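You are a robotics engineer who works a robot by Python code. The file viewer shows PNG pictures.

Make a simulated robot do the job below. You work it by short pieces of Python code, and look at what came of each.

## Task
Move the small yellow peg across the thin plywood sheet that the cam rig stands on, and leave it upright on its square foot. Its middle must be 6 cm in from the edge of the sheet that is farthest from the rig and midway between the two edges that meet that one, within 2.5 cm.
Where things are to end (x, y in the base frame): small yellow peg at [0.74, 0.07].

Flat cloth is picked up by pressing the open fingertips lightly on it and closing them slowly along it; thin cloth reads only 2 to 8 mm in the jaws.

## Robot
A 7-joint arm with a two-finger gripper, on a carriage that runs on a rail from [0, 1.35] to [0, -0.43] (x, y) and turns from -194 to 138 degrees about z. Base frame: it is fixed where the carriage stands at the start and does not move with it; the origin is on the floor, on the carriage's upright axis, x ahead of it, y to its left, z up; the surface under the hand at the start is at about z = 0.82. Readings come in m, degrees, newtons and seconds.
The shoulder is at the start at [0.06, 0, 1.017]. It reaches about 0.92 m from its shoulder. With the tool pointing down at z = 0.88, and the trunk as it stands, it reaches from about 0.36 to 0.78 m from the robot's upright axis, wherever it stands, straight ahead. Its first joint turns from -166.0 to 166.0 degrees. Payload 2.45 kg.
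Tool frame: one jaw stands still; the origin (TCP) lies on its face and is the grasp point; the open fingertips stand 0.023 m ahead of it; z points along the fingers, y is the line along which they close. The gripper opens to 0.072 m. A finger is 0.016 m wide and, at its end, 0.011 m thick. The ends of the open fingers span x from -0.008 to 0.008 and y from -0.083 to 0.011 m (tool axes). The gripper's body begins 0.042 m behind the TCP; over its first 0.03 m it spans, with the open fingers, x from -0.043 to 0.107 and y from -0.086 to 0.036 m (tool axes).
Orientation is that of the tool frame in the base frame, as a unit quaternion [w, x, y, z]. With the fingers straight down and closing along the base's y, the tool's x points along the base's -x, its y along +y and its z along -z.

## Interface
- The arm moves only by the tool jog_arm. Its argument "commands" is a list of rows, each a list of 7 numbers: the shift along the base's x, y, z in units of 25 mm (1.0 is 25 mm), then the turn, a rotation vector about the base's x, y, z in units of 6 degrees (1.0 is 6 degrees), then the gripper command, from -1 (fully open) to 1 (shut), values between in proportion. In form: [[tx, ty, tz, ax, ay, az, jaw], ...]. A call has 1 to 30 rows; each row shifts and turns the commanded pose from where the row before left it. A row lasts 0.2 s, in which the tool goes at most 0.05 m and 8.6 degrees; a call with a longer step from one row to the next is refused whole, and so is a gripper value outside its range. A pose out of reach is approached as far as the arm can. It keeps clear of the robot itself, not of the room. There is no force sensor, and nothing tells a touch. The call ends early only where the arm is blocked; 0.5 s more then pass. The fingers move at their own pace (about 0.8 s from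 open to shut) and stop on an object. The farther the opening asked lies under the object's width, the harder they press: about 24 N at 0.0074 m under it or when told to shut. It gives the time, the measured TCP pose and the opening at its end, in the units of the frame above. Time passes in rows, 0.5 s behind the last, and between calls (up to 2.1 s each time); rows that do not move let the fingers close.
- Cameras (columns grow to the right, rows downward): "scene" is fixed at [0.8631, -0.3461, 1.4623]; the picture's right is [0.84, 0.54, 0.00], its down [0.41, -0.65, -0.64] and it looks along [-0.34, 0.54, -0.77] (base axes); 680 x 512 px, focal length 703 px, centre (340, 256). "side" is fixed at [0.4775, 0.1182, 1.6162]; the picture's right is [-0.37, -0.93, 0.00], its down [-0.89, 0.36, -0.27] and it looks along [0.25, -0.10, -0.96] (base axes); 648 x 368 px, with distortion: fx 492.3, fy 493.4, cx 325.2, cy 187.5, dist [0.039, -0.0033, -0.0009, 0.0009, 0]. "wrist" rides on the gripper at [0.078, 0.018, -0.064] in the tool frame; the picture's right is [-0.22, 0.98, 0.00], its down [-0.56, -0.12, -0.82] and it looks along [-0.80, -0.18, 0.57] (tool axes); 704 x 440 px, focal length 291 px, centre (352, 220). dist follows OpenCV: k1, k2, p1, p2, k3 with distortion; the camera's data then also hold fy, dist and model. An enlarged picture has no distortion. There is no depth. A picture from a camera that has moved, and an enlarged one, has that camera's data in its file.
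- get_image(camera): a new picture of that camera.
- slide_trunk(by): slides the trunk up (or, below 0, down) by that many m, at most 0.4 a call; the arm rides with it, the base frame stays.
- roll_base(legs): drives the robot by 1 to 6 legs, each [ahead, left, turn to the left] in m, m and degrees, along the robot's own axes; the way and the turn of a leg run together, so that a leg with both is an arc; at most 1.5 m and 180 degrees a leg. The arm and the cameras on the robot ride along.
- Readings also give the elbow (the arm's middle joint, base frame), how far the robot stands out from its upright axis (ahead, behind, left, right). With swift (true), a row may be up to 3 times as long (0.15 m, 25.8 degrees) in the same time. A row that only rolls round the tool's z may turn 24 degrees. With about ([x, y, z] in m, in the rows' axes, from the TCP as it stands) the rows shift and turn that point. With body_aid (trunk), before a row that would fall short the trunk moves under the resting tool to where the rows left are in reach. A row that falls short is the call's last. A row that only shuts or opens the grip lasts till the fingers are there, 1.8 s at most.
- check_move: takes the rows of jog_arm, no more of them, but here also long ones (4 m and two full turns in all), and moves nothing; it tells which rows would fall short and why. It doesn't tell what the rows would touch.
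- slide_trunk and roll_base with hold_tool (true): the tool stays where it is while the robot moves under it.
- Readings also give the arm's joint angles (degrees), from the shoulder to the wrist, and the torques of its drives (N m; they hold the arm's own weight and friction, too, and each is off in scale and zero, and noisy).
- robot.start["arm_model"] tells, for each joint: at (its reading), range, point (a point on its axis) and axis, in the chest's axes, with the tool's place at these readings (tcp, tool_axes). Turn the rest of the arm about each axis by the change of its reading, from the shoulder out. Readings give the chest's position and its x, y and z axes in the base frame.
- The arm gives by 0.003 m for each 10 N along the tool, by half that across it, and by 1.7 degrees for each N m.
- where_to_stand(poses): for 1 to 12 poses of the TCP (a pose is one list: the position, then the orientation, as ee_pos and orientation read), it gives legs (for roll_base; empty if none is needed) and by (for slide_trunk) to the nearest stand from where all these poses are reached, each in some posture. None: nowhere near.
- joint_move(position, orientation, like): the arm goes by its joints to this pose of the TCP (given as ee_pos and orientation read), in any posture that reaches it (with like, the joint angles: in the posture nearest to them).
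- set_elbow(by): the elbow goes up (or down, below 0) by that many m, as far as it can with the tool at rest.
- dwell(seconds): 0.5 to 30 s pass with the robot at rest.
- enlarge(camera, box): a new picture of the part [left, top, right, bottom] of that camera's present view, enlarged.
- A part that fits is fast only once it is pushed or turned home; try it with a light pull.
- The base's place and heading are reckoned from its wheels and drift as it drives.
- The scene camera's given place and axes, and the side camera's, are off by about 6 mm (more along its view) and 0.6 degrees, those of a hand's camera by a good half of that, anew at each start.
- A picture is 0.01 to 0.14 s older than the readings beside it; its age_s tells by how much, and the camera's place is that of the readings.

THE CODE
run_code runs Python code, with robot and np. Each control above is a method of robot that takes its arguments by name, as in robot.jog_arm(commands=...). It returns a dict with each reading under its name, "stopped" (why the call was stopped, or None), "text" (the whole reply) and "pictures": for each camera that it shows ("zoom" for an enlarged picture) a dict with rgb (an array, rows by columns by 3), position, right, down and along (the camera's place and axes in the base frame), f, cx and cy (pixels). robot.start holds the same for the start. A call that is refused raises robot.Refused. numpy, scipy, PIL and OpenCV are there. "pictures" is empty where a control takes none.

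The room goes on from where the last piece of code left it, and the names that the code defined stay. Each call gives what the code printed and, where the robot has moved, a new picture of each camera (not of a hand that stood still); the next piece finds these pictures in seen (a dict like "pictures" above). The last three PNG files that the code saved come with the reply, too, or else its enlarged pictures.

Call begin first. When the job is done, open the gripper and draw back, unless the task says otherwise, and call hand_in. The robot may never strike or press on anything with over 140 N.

Request:
begin()

```text
The code runs in /workdir/runs/start0.
time: 0.0
ee_pos: [0.5013, -0.033, 1.0087]
orientation: [-0.001, 0.0, 1.0, -0.001]
gripper_width: 0.0721
joint angles: [1.9, 20.6, -3.0, 112.4, -13.1, 54.9, -20.2]
joint torques: [-1.7, -16.48, -0.44, -8.01, -0.07, -0.09, -0.05]
elbow: [0.2375, -0.007, 1.3839]
trunk travel left (down, up): [-0.5, 0.09]
robot x, y, heading: [0.0013, 0.0021, -0.3]
stands out: [0.557, 0.228, 1.56, 0.64]
chest position: [0.0002, 0.0004, 1.0168]
chest axes: [[1.0, 0.0, 0.0], [0.0, 1.0, 0.0], [0.0, 0.0, 1.0]]
at 0 s; pictures: scene, wrist, side
```

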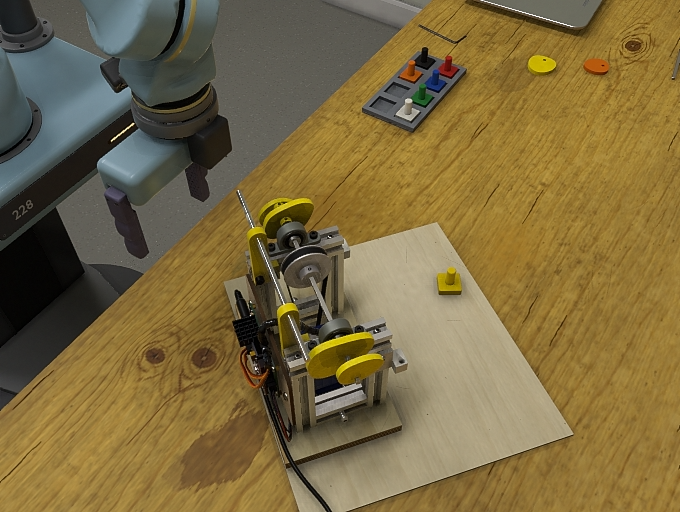

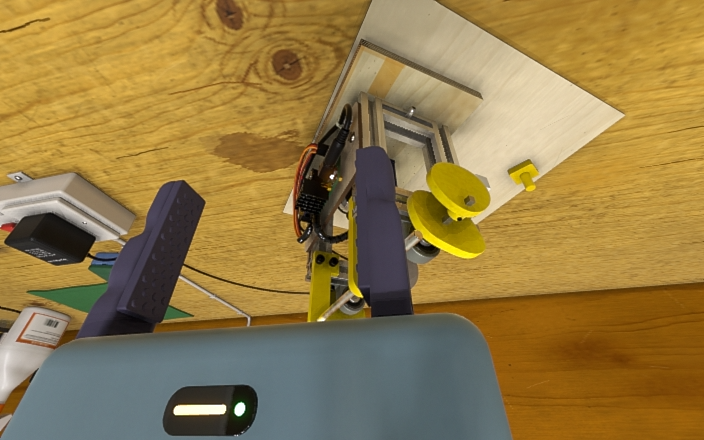

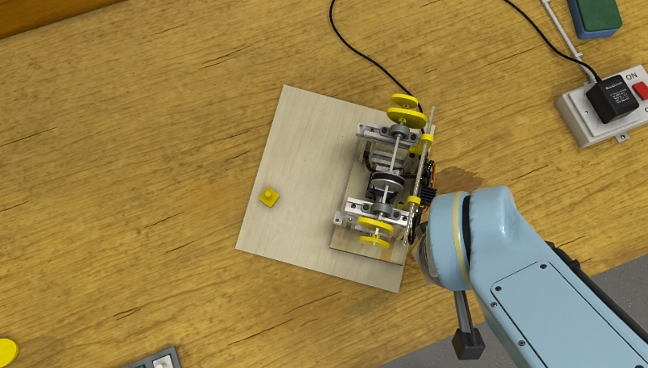

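```python
import numpy as np
print(robot.start.keys())
P=robot.start['pictures']
for k,v in P.items():
    print(k,{a:b for a,b in v.items() if a!='rgb'})
print(robot.start['arm_model'])
r1=robot.enlarge(camera='scene',box=[410,240,490,320])
r2=robot.enlarge(camera='side',box=[230,160,310,240])
print({a:b for a,b in r1['pictures']['zoom'].items() if a!='rgb'})
print({a:b for a,b in r2['pictures']['zoom'].items() if a!='rgb'})
```

```text
dict_keys(['stopped', 'text', 'time', 'ee_pos', 'orientation', 'gripper_width', 'joint angles', 'joint torques', 'elbow', 'trunk travel left (down, up)', 'robot x, y, heading', 'stands out', 'chest position', 'chest axes', 'pictures', 'arm_model'])
scene {'position': array([ 0.8631, -0.3461,  1.4623]), 'right': array([0.8442, 0.536 , 0.    ]), 'down': array([ 0.4111, -0.6474, -0.6418]), 'along': array([-0.344 ,  0.5418, -0.7669]), 'f': 703.4, 'cx': 340.0, 'cy': 256.0, 'age_s': 0.091}
wrist {'position': array([ 0.4226, -0.0162,  1.0724]), 'right': array([0.2177, 0.976 , 0.001 ]), 'down': array([ 0.5596, -0.1256,  0.8191]), 'along': array([ 0.7997, -0.1778, -0.5736]), 'f': 291.2, 'cx': 352.0, 'cy': 220.0, 'age_s': 0.038}
side {'position': array([0.4775, 0.1182, 1.6162]), 'right': array([-0.373 , -0.9278,  0.    ]), 'down': array([-0.8926,  0.3589, -0.2728]), 'along': array([ 0.2531, -0.1018, -0.9621]), 'f': 492.3, 'cx': 325.2, 'cy': 187.5, 'fy': 493.4, 'dist': array([ 0.039 , -0.0033, -0.0009,  0.0009,  0.    ]), 'model': 'radial', 'age_s': 0.049}
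{'at': [1.88, 20.63, -2.99, 112.38, -13.11, 54.87, -20.22], 'range': [[-164.0, 164.0], [-84.0, 118.0], [-147.0, 147.0], [2.0, 147.0], [-164.0, 164.0], [-164.0, 164.0], [-172.0, 172.0]], 'point': [[0.06, 0.0, -0.1684], [0.06, 0.0, 0.0], [0.1029, -0.0014, 0.114], [0.2386, -0.0078, 0.3664], [0.3402, -0.017, 0.3237], [0.5006, -0.0329, 0.1735], [0.5007, -0.0329, 0.1035]], 'axis': [[0.0, 0.0, -1.0], [0.0328, 0.9995, 0.0], [0.3521, -0.0116, 0.9359], [0.0816, 0.9965, -0.0184], [0.7281, -0.0722, -0.6816], [0.2993, 0.8126, -0.5001], [0.0001, 0.0, -1.0]], 'slides': [False, False, False, False, False, False, False], 'tcp': [0.5007, -0.0329, -0.0081], 'tool_axes': [[-1.0, 0.0001, -0.0001], [0.0001, 1.0, 0.0], [0.0001, 0.0, -1.0]]}
{'position': array([ 0.8631, -0.3461,  1.4623]), 'right': array([0.8442, 0.536 , 0.    ]), 'down': array([ 0.4111, -0.6474, -0.6418]), 'along': array([-0.344 ,  0.5418, -0.7669]), 'f': 4501.5, 'cx': -364.0, 'cy': 102.4, 'age_s': 0.091}
{'position': array([0.4775, 0.1182, 1.6162]), 'right': array([-0.373 , -0.9278,  0.    ]), 'down': array([-0.8926,  0.3589, -0.2728]), 'along': array([ 0.2531, -0.1018, -0.9621]), 'f': 2294.5, 'cx': 580.9, 'cy': 127.9, 'age_s': 0.049}
at 0 s; pictures: 002_zoom.png, 003_zoom.png
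```

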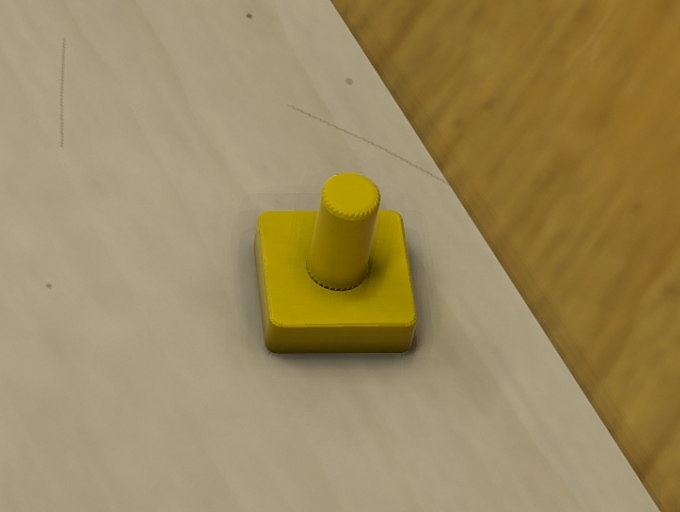

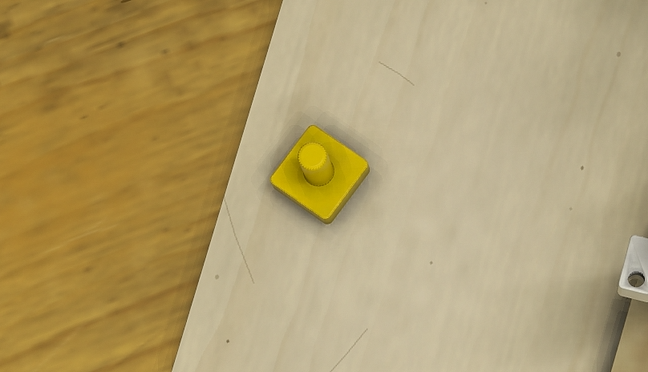

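```python
import cv2
def ray(c,u,v):
    if 'dist' in c:
        K=np.array([[c['f'],0,c['cx']],[0,c.get('fy',c['f']),c['cy']],[0,0,1]])
        x,y=cv2.undistortPoints(np.array([[[u,v]]],float),K,np.array(c['dist'])).ravel()
    else:
        x,y=(u-c['cx'])/c['f'],(v-c['cy'])/c['f']
    d=np.array(c['along'])+x*np.array(c['right'])+y*np.array(c['down'])
    return np.array(c['position']),d/np.linalg.norm(d)
def onz(c,u,v,z):
    o,d=ray(c,u,v); return o+d*(z-o[2])/d[2]
def tri(obs):
    A=np.zeros((3,3));b=np.zeros(3);R=[ray(*o) for o in obs]
    for o,d in R:
        M=np.eye(3)-np.outer(d,d);A+=M;b+=M@o
    p=np.linalg.solve(A,b)
    return p,[round(float(np.linalg.norm(np.cross(p-o,d))),4) for o,d in R]
def proj(c,p):
    q=np.array(p)-c['position']; z=q@c['along']
    return np.array([c['cx']+c['f']*(q@c['right'])/z,c['cy']+c['f']*(q@c['down'])/z])
np.set_printoptions(precision=4,suppress=True)
S,W,D=P['scene'],P['wrist'],P['side']
Z1=r1['pictures']['zoom'];Z2=r2['pictures']['zoom']
print('stem top',tri([(Z1,351,196),(Z2,312,156)]))
print('stem top',tri([(Z1,351,196),(Z2,312,156),(W,531,187)]))
print('A',tri([(S,438,223),(D,235,248)]),tri([(S,438,223),(D,235,248),(W,625,115)]))
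print('B',tri([(S,573,434),(D,284,85)]))
print('C',tri([(S,225,281),(D,399,292)]))
for z in (0.82,0.825):
  print(z)
  for n,(u,v) in dict(A=(438,223),B=(573,434),C=(225,281)).items(): print('scene',n,onz(S,u,v,z))
  for n,(u,v) in dict(A=(235,248),B=(284,85),C=(399,292)).items(): print('side',n,onz(D,u,v,z))
  print('wrist A',onz(W,625,115,z), 'D',onz(W,283,212,z))
print('foot corners')
for a,b in [((259,212),(270,180)),((402,211),(312,124)),((416,324),(370,167)),((270,326),(326,222))]:
    print(tri([(Z1,*a),(Z2,*b)]))
```

```text
stem top (array([0.7048, 0.1286, 0.8561]), [0.0026, 0.0026])
stem top (array([0.7051, 0.1275, 0.8562]), [0.003, 0.0025, 0.0018])
A (array([0.6486, 0.2091, 0.8268]), [0.0036, 0.0036]) (array([0.6493, 0.2079, 0.8267]), [0.0039, 0.0036, 0.0023])
B (array([0.8888, 0.033 , 0.8259]), [0.0018, 0.0018])
C (array([ 0.4874, -0.0053,  0.8335]), [0.0043, 0.0043])
0.82
scene A [0.6489 0.2178 0.82  ]
scene B [0.8905 0.0379 0.82  ]
scene C [0.4829 0.0046 0.82  ]
side A [0.6471 0.2078 0.82  ]
side B [0.8901 0.0315 0.82  ]
side C [ 0.4843 -0.0103  0.82  ]
wrist A [0.6558 0.2113 0.82  ] D [ 0.7327 -0.1879  0.82  ]
0.825
scene A [0.6506 0.2134 0.825 ]
scene B [0.8903 0.0349 0.825 ]
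scene C [0.4859 0.0018 0.825 ]
side A [0.646  0.2072 0.825 ]
side B [0.8875 0.032  0.825 ]
side C [ 0.4843 -0.0095  0.825 ]
wrist A [0.6512 0.2068 0.825 ] D [ 0.7266 -0.1845  0.825 ]
foot corners
(array([0.6969, 0.1383, 0.8401]), [0.0092, 0.0092])
(array([0.7145, 0.1251, 0.8619]), [0.0034, 0.0034])
(array([0.7115, 0.118 , 0.8332]), [0.0154, 0.0154])
(array([0.6937, 0.1326, 0.8068]), [0.002, 0.002])
at 0 s; pictures: none, as the robot has not moved
```

```python
for n,a,b in [('rod end',(238,191),(410,243)),('cam near',(360,367),(404,101)),('big cam',(341,354),(407,117)),('pulley',(306,267),(387,182)),('bracket',(400,360),(358,131)),('cam far',(289,212),(376,225))]:
    print(n,tri([(S,*a),(D,*b)]))
print('plate',onz(S,401,427,0.837),onz(D,330,247,0.837), onz(D,337,220,0.93))
for a in [(259,212),(402,211),(416,324),(270,326)]: print(onz(Z1,*a,0.833))
for a in [(270,180),(312,124),(370,167),(326,222)]: print(onz(Z2,*a,0.833))
from scipy.spatial.transform import Rotation as Rot
def q2R(q): return Rot.from_quat([q[1],q[2],q[3],q[0]])
def R2q(R): x,y,z,w=R.as_quat(); return [w,x,y,z]
def Rdown(xang):
    a=np.radians(xang); x=np.array([np.cos(a),np.sin(a),0]); z=np.array([0,0,-1.]); 
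    return Rot.from_matrix(np.c_[x,np.cross(z,x),z])
print(robot.where_to_stand(poses=[[0.705,0.128,z]+R2q(Rdown(53)) for z in (0.86,1.0,1.08)]+[[0.74,0.07,z]+R2q(Rdown(53)) for z in (0.86,1.0)])['text'])
print(robot.check_move(commands=[[0,0,3.6,0,0,0,-1],[0.1/0.025,0.17/0.025,0,0,0,-127/6,-1],[0.1/0.025,0,0,0,0,0,-1],[0,0,-0.24/0.025,0,0,0,-1],[0.04/0.025,-0.065/0.025,0,0,0,0,-1]])['text'])
```

```text
rod end (array([ 0.5357, -0.0135,  1.009 ]), [0.0052, 0.0052])
cam near (array([ 0.7209, -0.0968,  0.9838]), [0.0021, 0.0021])
big cam (array([ 0.6997, -0.0921,  0.9783]), [0.0026, 0.0026])
pulley (array([ 0.6238, -0.0294,  0.9739]), [0.0019, 0.0019])
bracket (array([ 0.7277, -0.0349,  0.9151]), [0.0017, 0.0017])
cam far (array([0.5753, 0.0107, 0.9818]), [0.0038, 0.0038])
plate [ 0.7473 -0.0542  0.837 ] [0.5886 0.0653 0.837 ] [0.6073 0.0479 0.93  ]
[0.6885 0.1366 0.833 ]
[0.7099 0.1505 0.833 ]
[0.7232 0.129  0.833 ]
[0.7018 0.1149 0.833 ]
[0.7067 0.1441 0.833 ]
[0.7205 0.1233 0.833 ]
[0.698  0.1098 0.833 ]
[0.6851 0.1311 0.833 ]
legs: None
by: None
every row is in reach
at 0 s; pictures: scene, wrist, side
```

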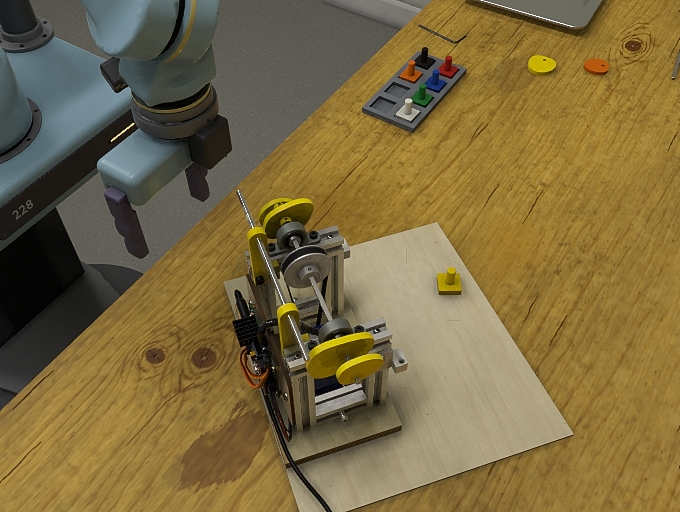

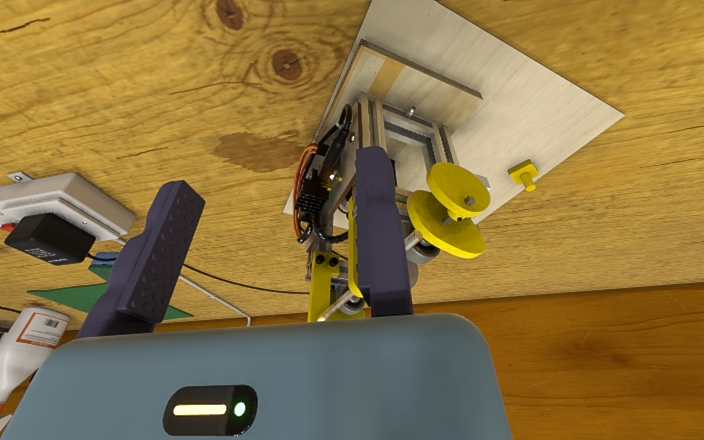

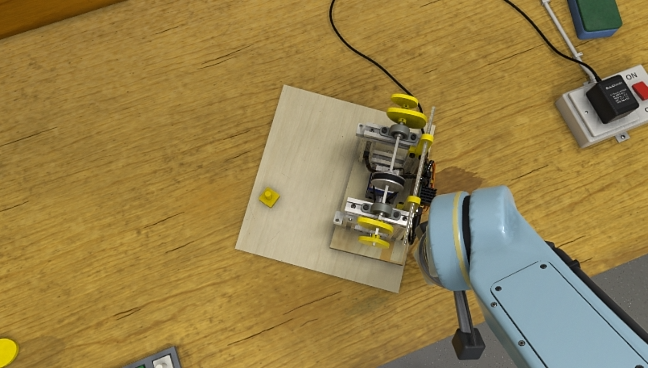

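```python
state={'p':np.array(robot.start['ee_pos']),'R':q2R(robot.start['orientation'])}
cmd={'p':np.array(robot.start['ee_pos'],float),'R':q2R(robot.start['orientation']),'jaw':-1}
def rows_to(p,R=None,jaw=None,step=0.02,ang=6,frm=None):
    f=frm or cmd
    R=f['R'] if R is None else R
    jaw=f['jaw'] if jaw is None else jaw
    d=np.array(p)-f['p']; rv=np.degrees((R*f['R'].inv()).as_rotvec())
    n=int(max(1,np.ceil(np.linalg.norm(d)/step),np.ceil(np.linalg.norm(rv)/ang)))
    return [list(map(float,np.r_[d/n/0.025,rv/n/6,jaw])) for _ in range(n)],R,jaw
def show(r):
    for k in ('stopped','time','ee_pos','orientation','gripper_width','joint angles','joint torques','elbow','trunk travel left (down, up)'): print(k,r.get(k),end=' | ')
    print()
def go(p,R=None,jaw=None,step=0.02,ang=6):
    rows,R,jaw=rows_to(p,R,jaw,step,ang)
    for i in range(0,len(rows),30):
        r=robot.jog_arm(commands=rows[i:i+30])
        if r['stopped']:
            print(r['text']); cmd.update(p=np.array(r['ee_pos']),R=q2R(r['orientation']),jaw=jaw); raise RuntimeError('stopped')
    cmd.update(p=np.array(p,float),R=R,jaw=jaw); show(r); return r
r=go([0.5013,-0.033,1.10])
r=go([0.62,0.14,1.10],Rdown(53))
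r=go([0.70,0.135,1.02])
print(r['text'])
```

```text
stopped None | time 1.4 | ee_pos [0.5007, -0.0333, 1.1016] | orientation [-0.001, 0.0, 1.0, -0.001] | gripper_width 0.0721 | joint angles [1.7, 14.4, -3.1, 103.6, -19.5, 73.0, -25.4] | joint torques [-1.11, -15.44, 0.36, -8.5, -0.02, -0.02, -0.11] | elbow [0.1962, -0.0058, 1.4004] | trunk travel left (down, up) [-0.5, 0.09] | 
stopped None | time 6.3 | ee_pos [0.6187, 0.1401, 1.1] | orientation [0.001, 0.895, 0.447, -0.002] | gripper_width 0.0721 | joint angles [-28.6, 35.2, -25.2, 72.6, -12.0, 90.0, 104.1] | joint torques [-1.27, -21.02, -1.76, -9.34, 0.15, 0.15, -0.06] | elbow [0.2961, 0.112, 1.3321] | trunk travel left (down, up) [-0.5, 0.09] | 
stopped None | time 7.9 | ee_pos [0.6988, 0.135, 1.0201] | orientation [0.0, 0.894, 0.448, -0.002] | gripper_width 0.0721 | joint angles [-22.0, 50.8, -23.3, 56.6, -8.5, 90.6, 102.1] | joint torques [-2.0, -25.73, -1.57, -8.85, 0.4, -0.07, -0.04] | elbow [0.3776, 0.1121, 1.2456] | trunk travel left (down, up) [-0.5, 0.09] | 
time: 7.9
ee_pos: [0.6988, 0.135, 1.0201]
orientation: [0.0, 0.894, 0.448, -0.002]
gripper_width: 0.0721
joint angles: [-22.0, 50.8, -23.3, 56.6, -8.5, 90.6, 102.1]
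joint torques: [-2.0, -25.73, -1.57, -8.85, 0.4, -0.07, -0.04]
elbow: [0.3776, 0.1121, 1.2456]
joints allow a turn about the tool's z of: [140.0, -300.0]
trunk travel left (down, up): [-0.5, 0.09]
robot x, y, heading: [0.0013, 0.0021, -0.3]
stands out: [0.789, 0.228, 1.56, 0.64]
chest position: [-0.0, 0.0004, 1.0168]
chest axes: [[1.0, 0.0, 0.0002], [0.0, 1.0, 0.0], [-0.0002, 0.0, 1.0]]
at 8 s; pictures: scene, wrist, side
```

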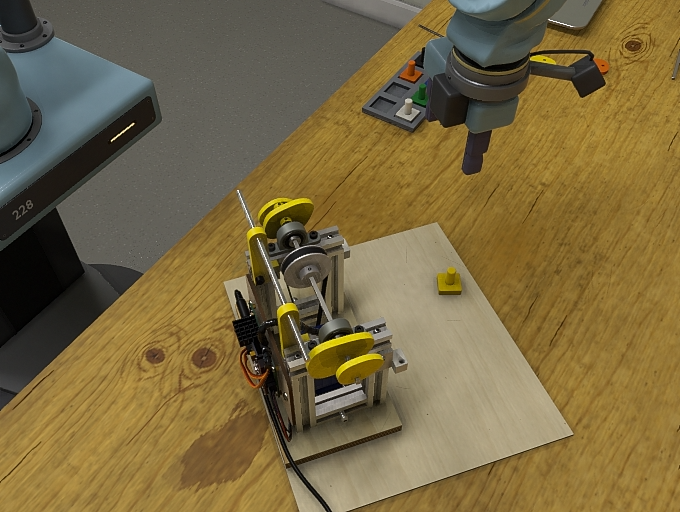

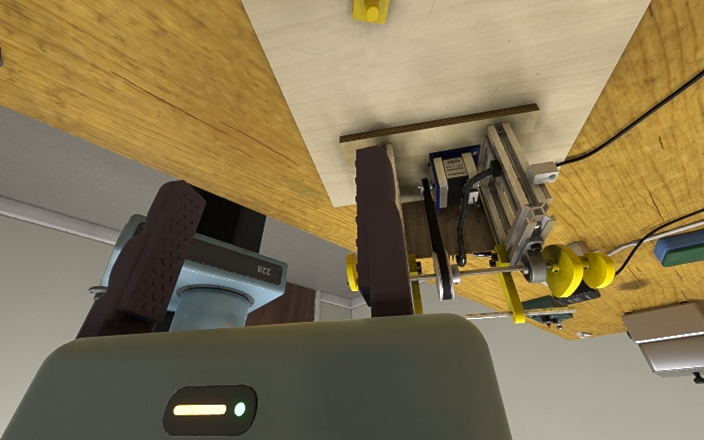

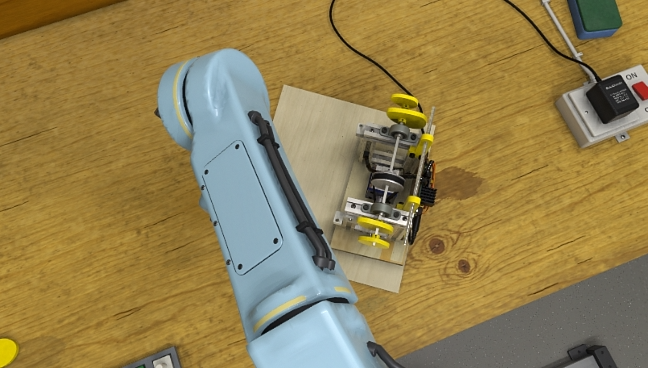

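```python
Wa=seen['wrist']
t=Rdown(53).apply([0,1,0]); n=Rdown(53).apply([1,0,0])
peg=np.array([0.705,0.128,0])
p=peg+0.013*t
r=go([p[0],p[1],0.93],jaw=-0.2)
Wb=robot.get_image(camera='wrist')['pictures']['wrist']
uv=proj(Wb,[0.705,0.128,0.845]);print(uv)
u,v=map(int,uv)
zb=robot.enlarge(camera='wrist',box=[u-80,max(0,v-50),u+80,max(0,v-50)+100])['pictures']['zoom']
print({a:b for a,b in zb.items() if a!='rgb'})
```

```text
stopped None | time 9.3 | ee_pos [0.7152, 0.1207, 0.9292] | orientation [0.0, 0.894, 0.448, -0.002] | gripper_width 0.0428 | joint angles [-20.2, 57.3, -22.0, 59.3, -2.5, 79.2, 104.0] | joint torques [-1.38, -26.41, -2.05, -8.79, 0.27, -0.03, -0.02] | elbow [0.4048, 0.1144, 1.2056] | trunk travel left (down, up) [-0.5, 0.09] | 
[330.7974  78.9821]
{'position': array([0.7753, 0.1739, 0.9929]), 'right': array([ 0.6524, -0.7579,  0.0003]), 'down': array([-0.4327, -0.372 ,  0.8212]), 'along': array([-0.6222, -0.5359, -0.5706]), 'f': 1281.1, 'cx': 448.8, 'cy': 844.8, 'age_s': 0.022}
at 9 s; pictures: scene, wrist, side, 013_zoom.png
```

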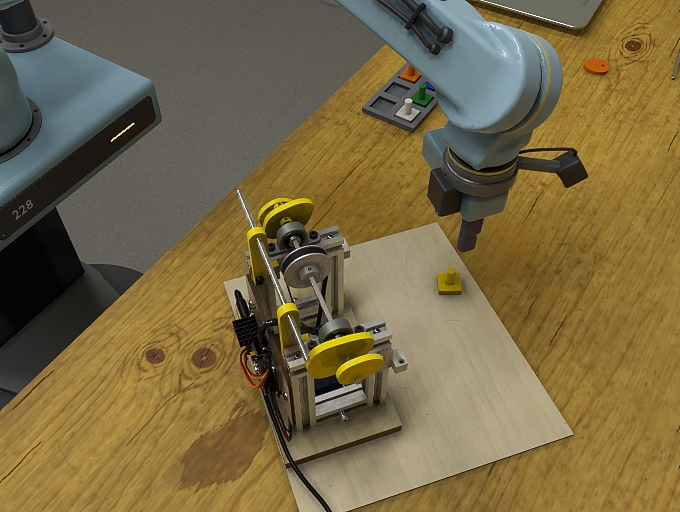

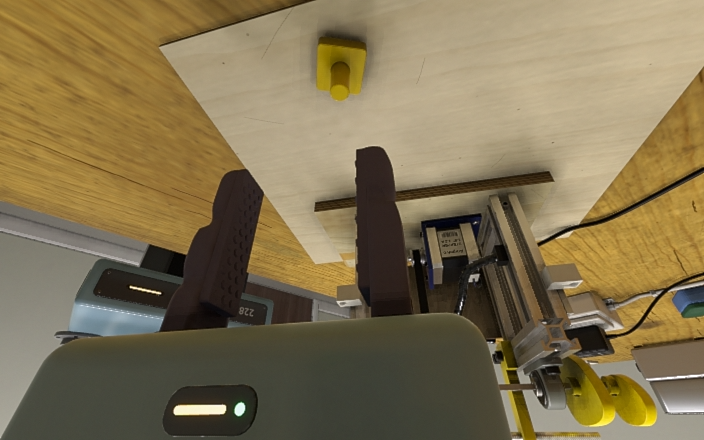

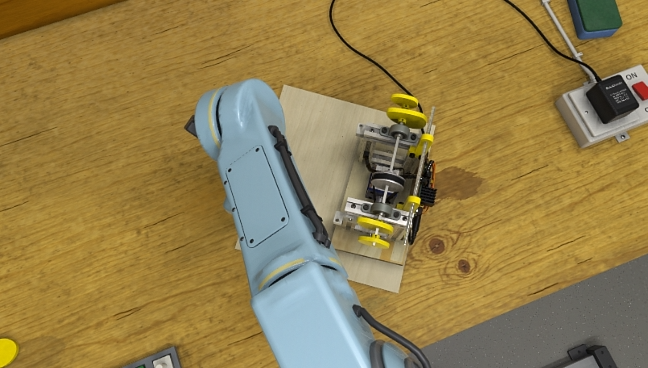

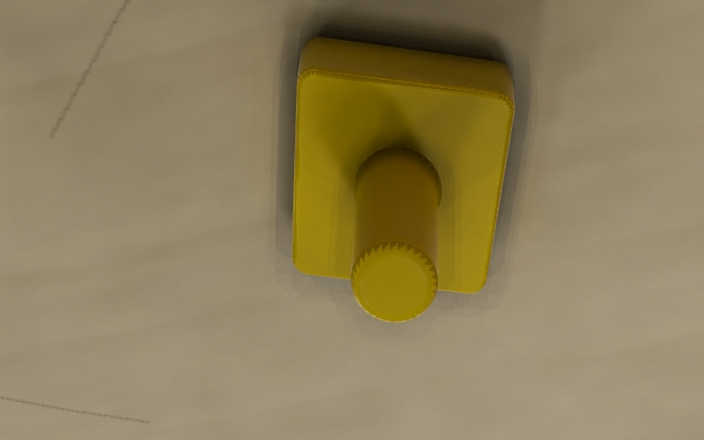

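```python
print(tri([(zb,394,282),(Wa,372,14),(W,531,187)]))
print(tri([(zb,394,282),(Z1,351,196),(Z2,312,156)]))
for z in (0.852,0.856,0.86): print(onz(zb,394,282,z))
print('foot',onz(zb,398,190,0.833))
pe=np.array(r['ee_pos']);Re=q2R(r['orientation'])
for q in [(0.008,0,0.023),(-0.008,0,0.023),(0.008,0.011,0.023),(-0.008,0.011,0.023),(0,0,0),(0.008,-0.0428,0.023),(-0.008,-0.0428,0.023)]:
    print(q,proj(Wb,pe+Re.apply(q)))
print('A',tri([(Wb,160,46),(W,625,115)]), tri([(Wb,160,46),(S,438,223),(D,235,248)]))
zf=robot.enlarge(camera='wrist',box=[220,120,420,245])['pictures']['zoom']
for q in [(0.008,0,0.023),(-0.008,0,0.023),(0.008,0.011,0.023),(-0.008,0.011,0.023),(0,0,0),(0.008,-0.0428,0.023),(-0.008,-0.0428,0.023)]:
    print(q,proj(zf,pe+Re.apply(q)))
zs=robot.enlarge(camera='scene',box=[410,200,520,310])['pictures']['zoom']
for q in [(0.008,0.011,0.023),(-0.008,0.011,0.023)]:
    print(q,proj(zs,pe+Re.apply(q)))
```

```text
(array([0.7071, 0.1251, 0.8554]), [0.0014, 0.0004, 0.0013])
(array([0.706 , 0.1267, 0.8572]), [0.0033, 0.0026, 0.0036])
[0.7057 0.1225 0.852 ]
[0.7077 0.1239 0.856 ]
[0.7097 0.1254 0.86  ]
foot [0.7064 0.1229 0.833 ]
(0.008, 0, 0.023) [350.2097 140.3425]
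(-0.008, 0, 0.023) [358.6813 170.1182]
(0.008, 0.011, 0.023) [379.3739 135.1465]
(-0.008, 0.011, 0.023) [384.8707 165.9592]
(0, 0, 0) [355.1097 201.4467]
(0.008, -0.0428, 0.023) [245.9816 158.9122]
(-0.008, -0.0428, 0.023) [264.2638 185.1124]
A (array([0.6499, 0.2042, 0.8263]), [0.0012, 0.0012]) (array([0.6493, 0.2068, 0.8268]), [0.0039, 0.0046, 0.0036])
(0.008, 0, 0.023) [458.2991  71.6397]
(-0.008, 0, 0.023) [488.1154 176.4374]
(0.008, 0.011, 0.023) [560.9446  53.3519]
(-0.008, 0.011, 0.023) [580.2909 161.7993]
(0, 0, 0) [475.5448 286.7002]
(0.008, -0.0428, 0.023) [ 91.4604 136.997 ]
(-0.008, -0.0428, 0.023) [155.8058 229.2105]
(0.008, 0.011, 0.023) [374.7718 259.0104]
(-0.008, 0.011, 0.023) [310.1011 278.6125]
at 9 s; pictures: 015_zoom.png, 016_zoom.png
```

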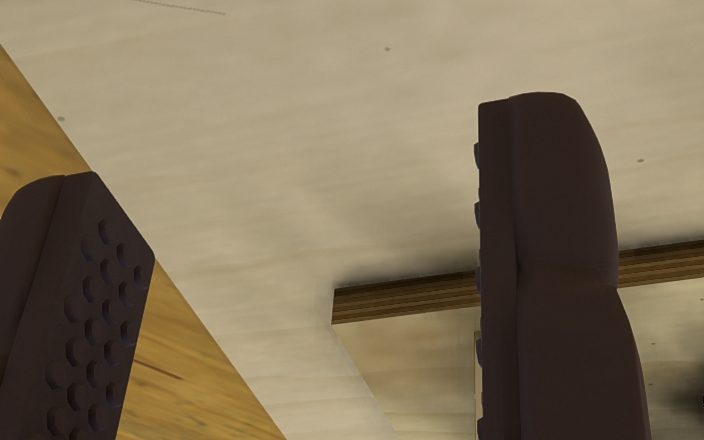

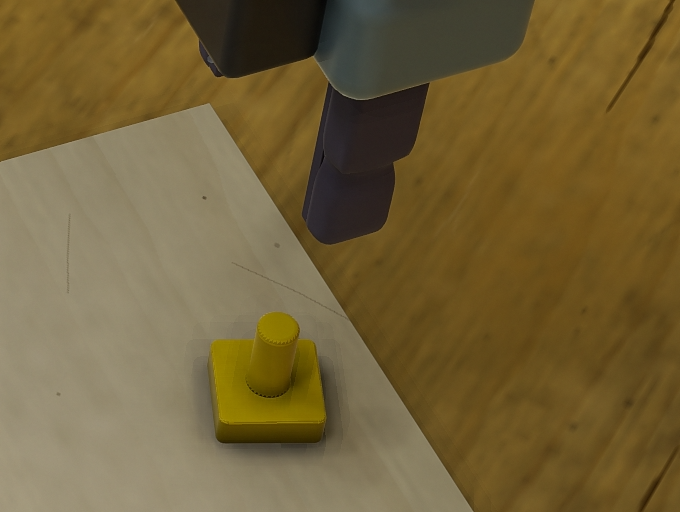

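```python
peg=np.array([0.7072,0.1258,0])
p=peg+0.011*t
r=go([p[0],p[1],0.885],step=0.01)
Wc=robot.get_image(camera='wrist')['pictures']['wrist']
zc=robot.enlarge(camera='wrist',box=[230,70,430,195])['pictures']['zoom']
zs2=robot.enlarge(camera='scene',box=[410,225,495,310])['pictures']['zoom']
```

```text
stopped None | time 10.7 | ee_pos [0.7151, 0.1201, 0.8841] | orientation [0.001, 0.894, 0.448, -0.002] | gripper_width 0.0428 | joint angles [-20.0, 60.2, -21.4, 61.3, 0.5, 73.1, 105.2] | joint torques [-1.15, -26.89, -2.3, -8.82, 0.26, 0.08, 0.0] | elbow [0.4138, 0.112, 1.187] | trunk travel left (down, up) [-0.5, 0.09] |
at 11 s; pictures: scene, wrist, side, 019_zoom.png, 020_zoom.png
```

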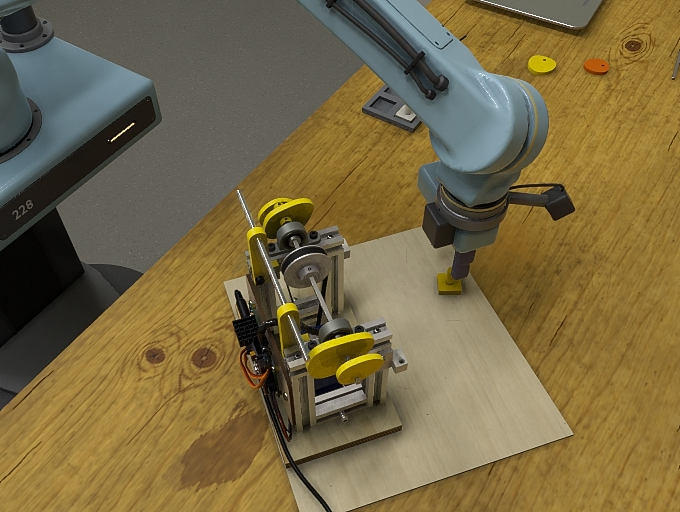

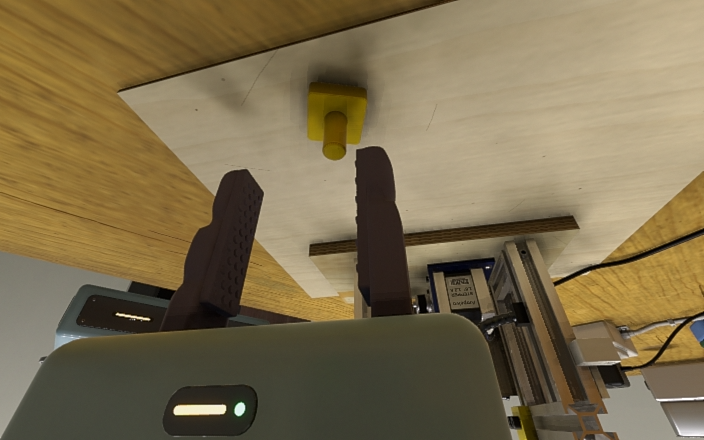

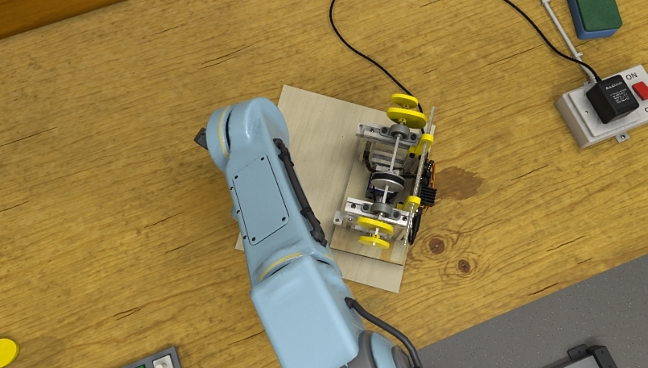

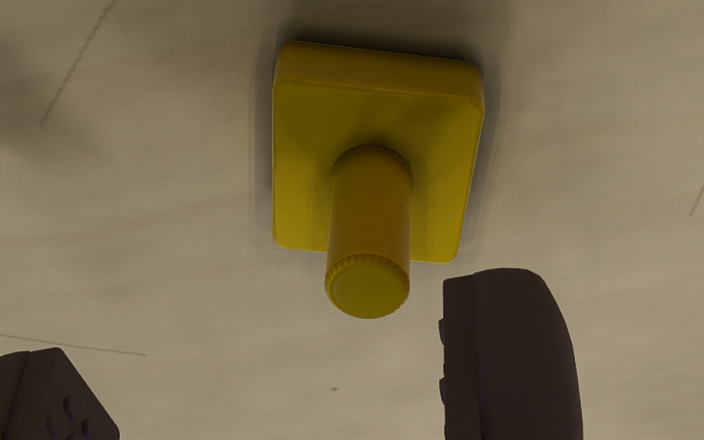

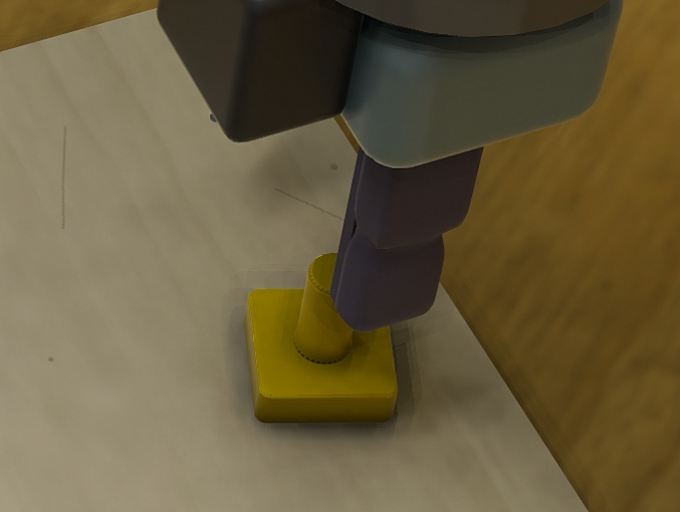

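```python
pe=np.array(r['ee_pos']);Re=q2R(r['orientation'])
top,res=tri([(zb,394,282),(zc,367,287),(Wa,372,14)]);print(top,res,Re.inv().apply(top-pe))
top2,res=tri([(zb,394,282),(zc,367,287)]);print(top2,res,Re.inv().apply(top2-pe))
ft,res=tri([(zb,398,190),(zc,371,180)]);print(ft,res,Re.inv().apply(ft-pe))
# where the camera sees the moving pad's tip corners (x=+-0.008 expected)
for u,v in [(93,172),(155,255)]:
    o,d=ray(zf,u,v); pe0=np.array([0.7152,0.1207,0.9292]); o=Re.inv().apply(o-pe0); d=Re.inv().apply(d)
    print('moving pad corner',o+d*(0.023-o[2])/d[2])
o,d=ray(zc,443,279); o=Re.inv().apply(o-pe); d=Re.inv().apply(d); print('fixed pad corner',o+d*(0.023-o[2])/d[2])
print('stem dia',85/zc['f']*((top-zc['position'])@zc['along']))
```

```text
[0.7071 0.1237 0.8536] [0.0008, 0.0009, 0.0012] [-0.0018 -0.0086  0.0305]
[0.7047 0.1213 0.8497] [0.0003, 0.0003] [-0.0051 -0.009   0.0344]
[0.7044 0.1212 0.8282] [0.0002, 0.0002] [-0.0053 -0.0092  0.0559]
moving pad corner [ 0.0028 -0.0455  0.023 ]
moving pad corner [-0.0126 -0.0453  0.023 ]
fixed pad corner [0.0039 0.0027 0.023 ]
stem dia 0.010100476911986348
at 11 s; pictures: none, as the robot has not moved
```

```python
def corrected(c,uv,p):
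    o,d=ray(c,*uv); e=(p-o)-((p-o)@d)*d
    c2=dict(c); c2['position']=np.array(c['position'])+e; return c2,e
zc2,e1=corrected(zc,(443,279),pe+Re.apply([0.008,0.0007,0.023]))
_,e2=corrected(zs2,(333,302),pe+Re.apply([-0.008,0.0007,0.023]))
Z1c=dict(Z1);Z1c['position']=Z1['position']+e2
print(e1,e2)
top,res=tri([(zc2,367,287),(Z1c,351,196)]);print(top,res,Re.inv().apply(top-pe))
ft,res=tri([(zc2,371,180),(Z1c,338,267)]);print(ft,res,Re.inv().apply(ft-pe))
```

```text
[-0.0003  0.0034 -0.0018] [-0.0005 -0.0047 -0.0035]
[0.7064 0.1264 0.8513] [0.0006, 0.0006] [-0.0001 -0.0107  0.0328]
[0.7065 0.1266 0.8312] [0.0006, 0.0006] [ 0.0003 -0.0108  0.0529]
at 11 s; pictures: none, as the robot has not moved
```

```python
p0=cmd['p'].copy()
r=go([p0[0],p0[1],0.860],step=0.006)
r=go(cmd['p']-0.0035*t,jaw=0.3,step=0.002)
zd=robot.enlarge(camera='wrist',box=[250,90,450,215])['pictures']['zoom']
zs3=robot.enlarge(camera='scene',box=[410,225,495,310])['pictures']['zoom']
```

```text
stopped None | time 12.1 | ee_pos [0.7157, 0.1203, 0.8599] | orientation [0.001, 0.894, 0.448, -0.002] | gripper_width 0.0428 | joint angles [-19.8, 62.1, -21.0, 61.8, 1.9, 70.3, 105.8] | joint torques [-1.64, -26.6, -2.17, -8.1, 0.24, 0.02, 0.0] | elbow [0.4222, 0.1139, 1.1747] | trunk travel left (down, up) [-0.5, 0.09] | 
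stopped None | time 12.9 | ee_pos [0.7123, 0.1232, 0.8596] | orientation [0.001, 0.894, 0.448, -0.002] | gripper_width 0.0247 | joint angles [-20.3, 61.7, -21.0, 62.7, 2.2, 69.6, 106.1] | joint torques [-1.23, -26.84, -2.14, -8.55, 0.12, 0.07, 0.01] | elbow [0.415, 0.1175, 1.1789] | trunk travel left (down, up) [-0.5, 0.09] |
at 13 s; pictures: scene, wrist, side, 024_zoom.png, 025_zoom.png
```

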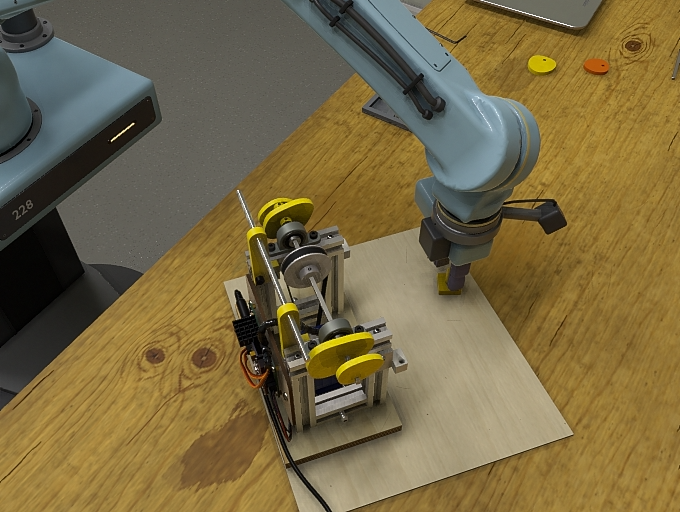

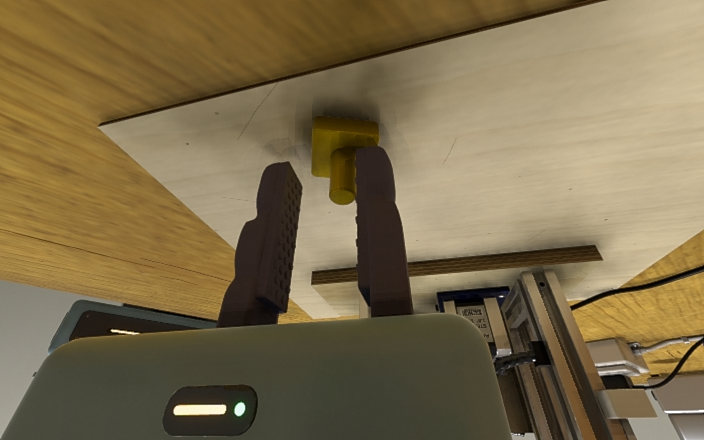

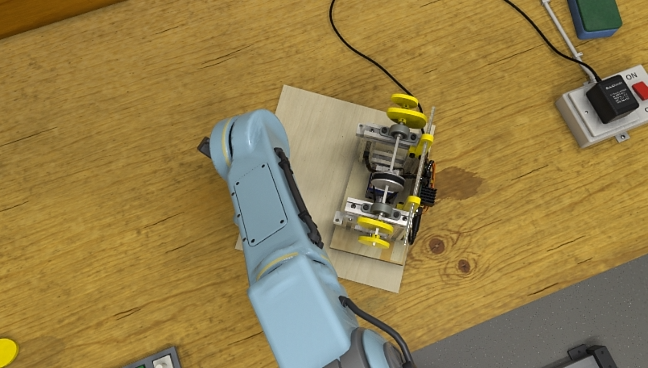

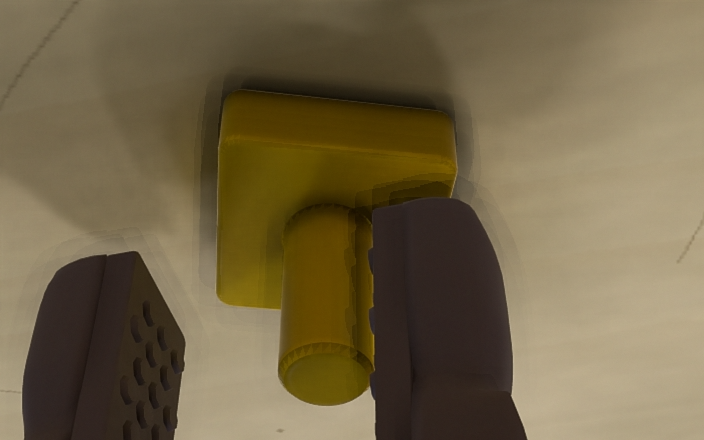

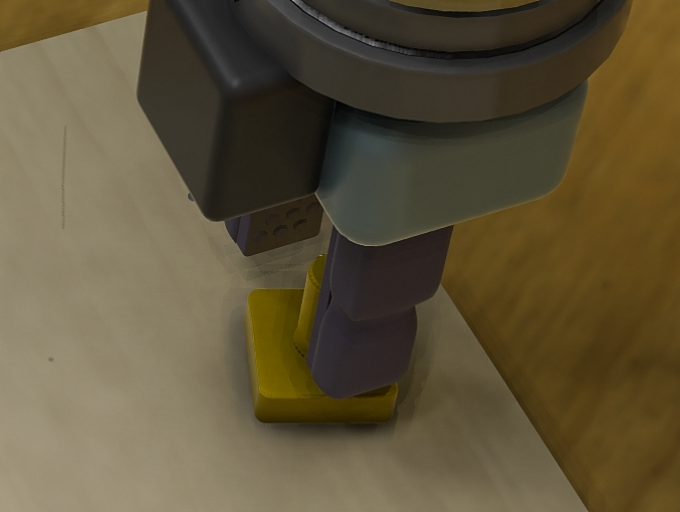

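```python
r=robot.jog_arm(commands=[[0,0,0,0,0,0,j] for j in (0.45,0.6,0.7,0.8,0.9,1,1,1)]);cmd['jaw']=1;show(r)
pg=np.array(r['ee_pos']); pgc=cmd['p'].copy()
ze=robot.enlarge(camera='wrist',box=[250,90,450,215])['pictures']['zoom']
assert 0.005<r['gripper_width']<0.013
r=go(cmd['p']+[0,0,0.02],step=0.005)
zg=robot.enlarge(camera='wrist',box=[250,90,450,215])['pictures']['zoom']
zs4=robot.enlarge(camera='scene',box=[410,225,495,310])['pictures']['zoom']
```

```text
stopped None | time 15.0 | ee_pos [0.7123, 0.1232, 0.8596] | orientation [0.001, 0.894, 0.448, -0.002] | gripper_width 0.0086 | joint angles [-20.3, 61.7, -21.0, 62.7, 2.2, 69.6, 106.2] | joint torques [-1.11, -26.71, -2.27, -8.48, 0.2, 0.07, -0.09] | elbow [0.415, 0.1175, 1.1789] | trunk travel left (down, up) [-0.5, 0.09] | 
stopped None | time 16.5 | ee_pos [0.7135, 0.1222, 0.8808] | orientation [0.001, 0.894, 0.448, -0.002] | gripper_width 0.0086 | joint angles [-20.4, 60.3, -21.5, 62.1, 1.1, 72.2, 105.5] | joint torques [-1.24, -27.2, -1.85, -8.56, 0.22, -0.04, -0.04] | elbow [0.4116, 0.119, 1.1879] | trunk travel left (down, up) [-0.5, 0.09] |
at 16 s; pictures: scene, wrist, side, 028_zoom.png, 030_zoom.png, 031_zoom.png
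```

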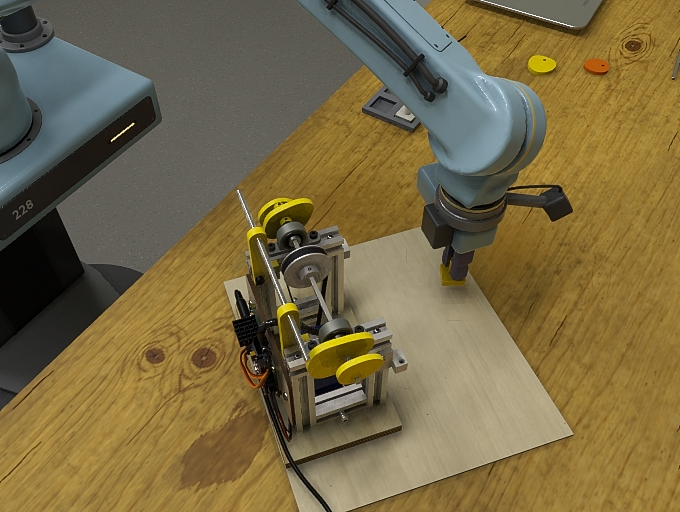

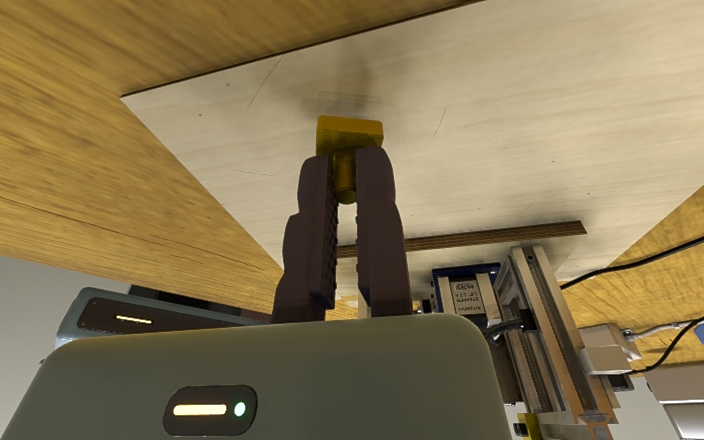

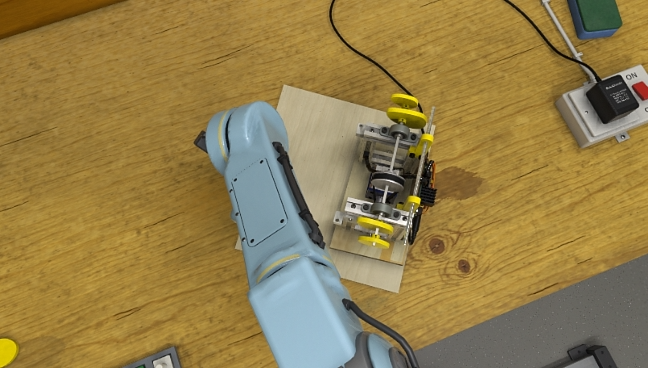

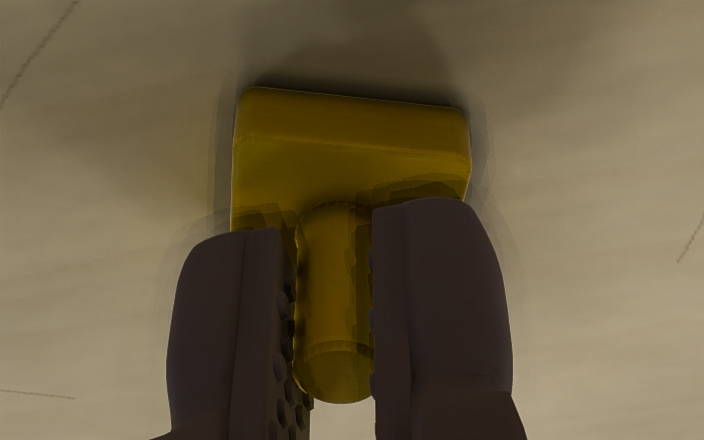

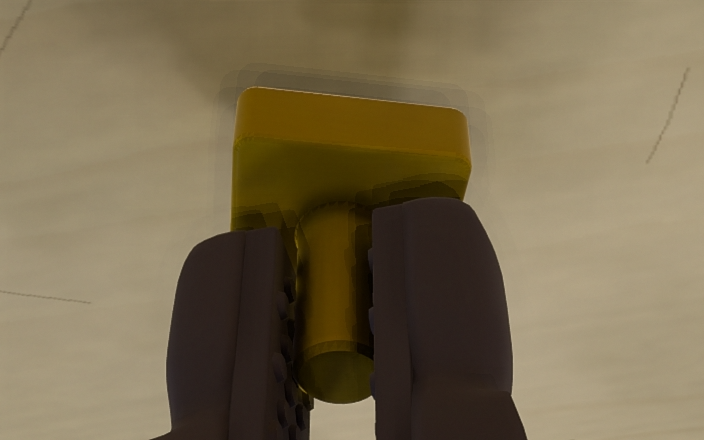

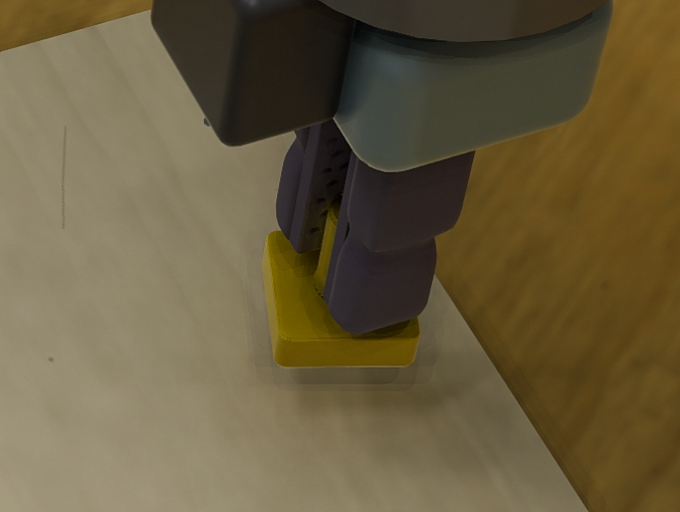

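```python
Sc=dict(S);Sc['position']=S['position']+e2
zsheet=0.8235
A=onz(Sc,438,223,zsheet);B=onz(Sc,573,434,zsheet)
tt=(B-A)/np.linalg.norm(B-A); inn=np.array([tt[1],-tt[0],0])
goal=(A+B)/2+0.06*inn; print(A,B,goal)
G=np.array([0.737,0.070,0])
p=G+0.0043*t
rows,_,_=rows_to([p[0],p[1],0.88],step=0.008)
print(robot.check_move(commands=rows+[[0,0,-0.85,0,0,0,1]])['text'])
r=go([p[0],p[1],0.88],step=0.008)
```

```text
[0.6508 0.2069 0.8235] [0.8897 0.0289 0.8235] [0.7344 0.0698 0.8235]
every row is in reach
stopped None | time 18.5 | ee_pos [0.7397, 0.0691, 0.88] | orientation [0.001, 0.894, 0.448, -0.002] | gripper_width 0.0086 | joint angles [-14.4, 63.6, -21.4, 54.4, -0.8, 77.1, 100.4] | joint torques [-1.49, -26.8, -2.25, -9.21, 0.05, 0.15, -0.03] | elbow [0.4313, 0.0821, 1.1651] | trunk travel left (down, up) [-0.5, 0.09] |
at 18 s; pictures: scene, wrist, side
```

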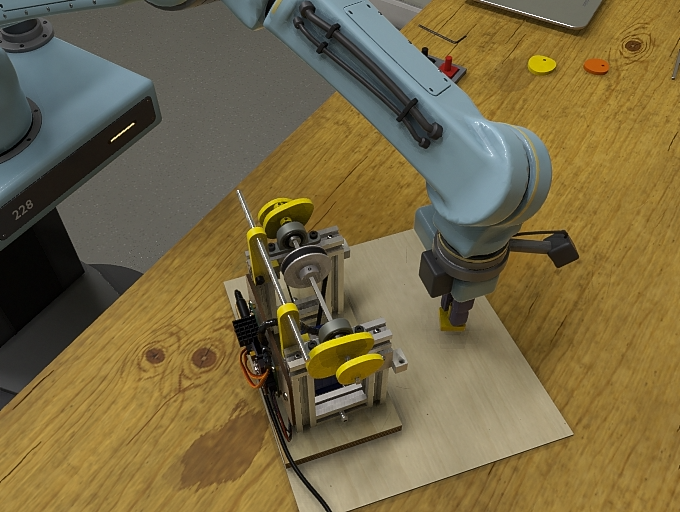

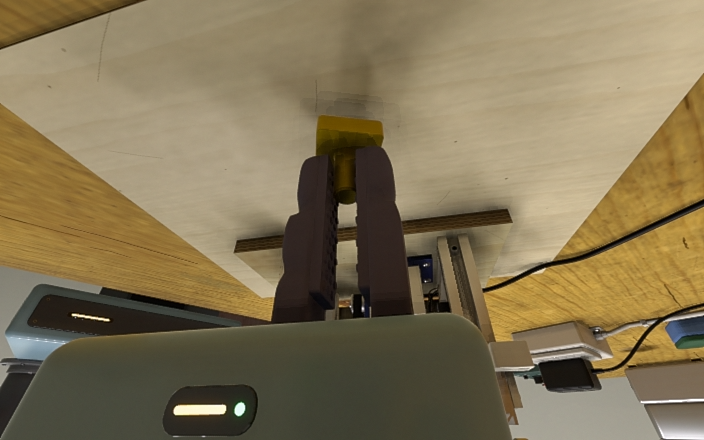

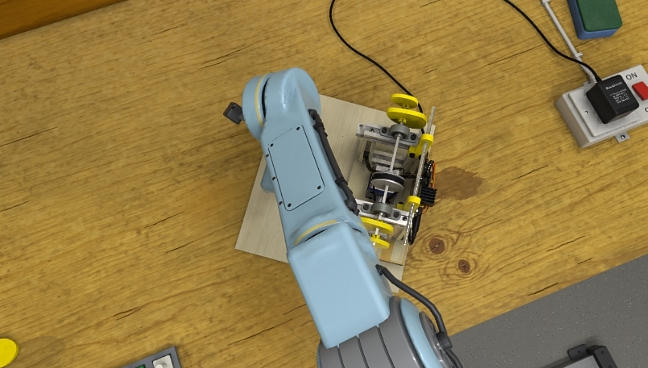

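```python
r=go([p[0],p[1],0.864],step=0.004)
r=go([p[0],p[1],0.8592],step=0.0015)
zh=robot.enlarge(camera='wrist',box=[250,90,450,215])['pictures']['zoom']
zs5=robot.enlarge(camera='scene',box=[410,275,495,360])['pictures']['zoom']
```

```text
stopped None | time 19.8 | ee_pos [0.7394, 0.0685, 0.864] | orientation [0.001, 0.894, 0.448, -0.002] | gripper_width 0.0086 | joint angles [-14.3, 64.7, -21.2, 54.8, 0.1, 75.3, 100.8] | joint torques [-1.79, -27.25, -1.9, -8.33, 0.3, -0.01, -0.05] | elbow [0.4318, 0.0839, 1.1574] | trunk travel left (down, up) [-0.5, 0.09] | 
stopped None | time 21.0 | ee_pos [0.7393, 0.0684, 0.8603] | orientation [0.0, 0.894, 0.448, -0.002] | gripper_width 0.0086 | joint angles [-14.4, 65.0, -21.1, 55.1, 0.4, 74.7, 101.0] | joint torques [-1.31, -27.57, -1.81, -9.04, 0.13, 0.09, -0.05] | elbow [0.4337, 0.0815, 1.1574] | trunk travel left (down, up) [-0.5, 0.09] |
at 21 s; pictures: scene, wrist, side, 038_zoom.png, 039_zoom.png
```

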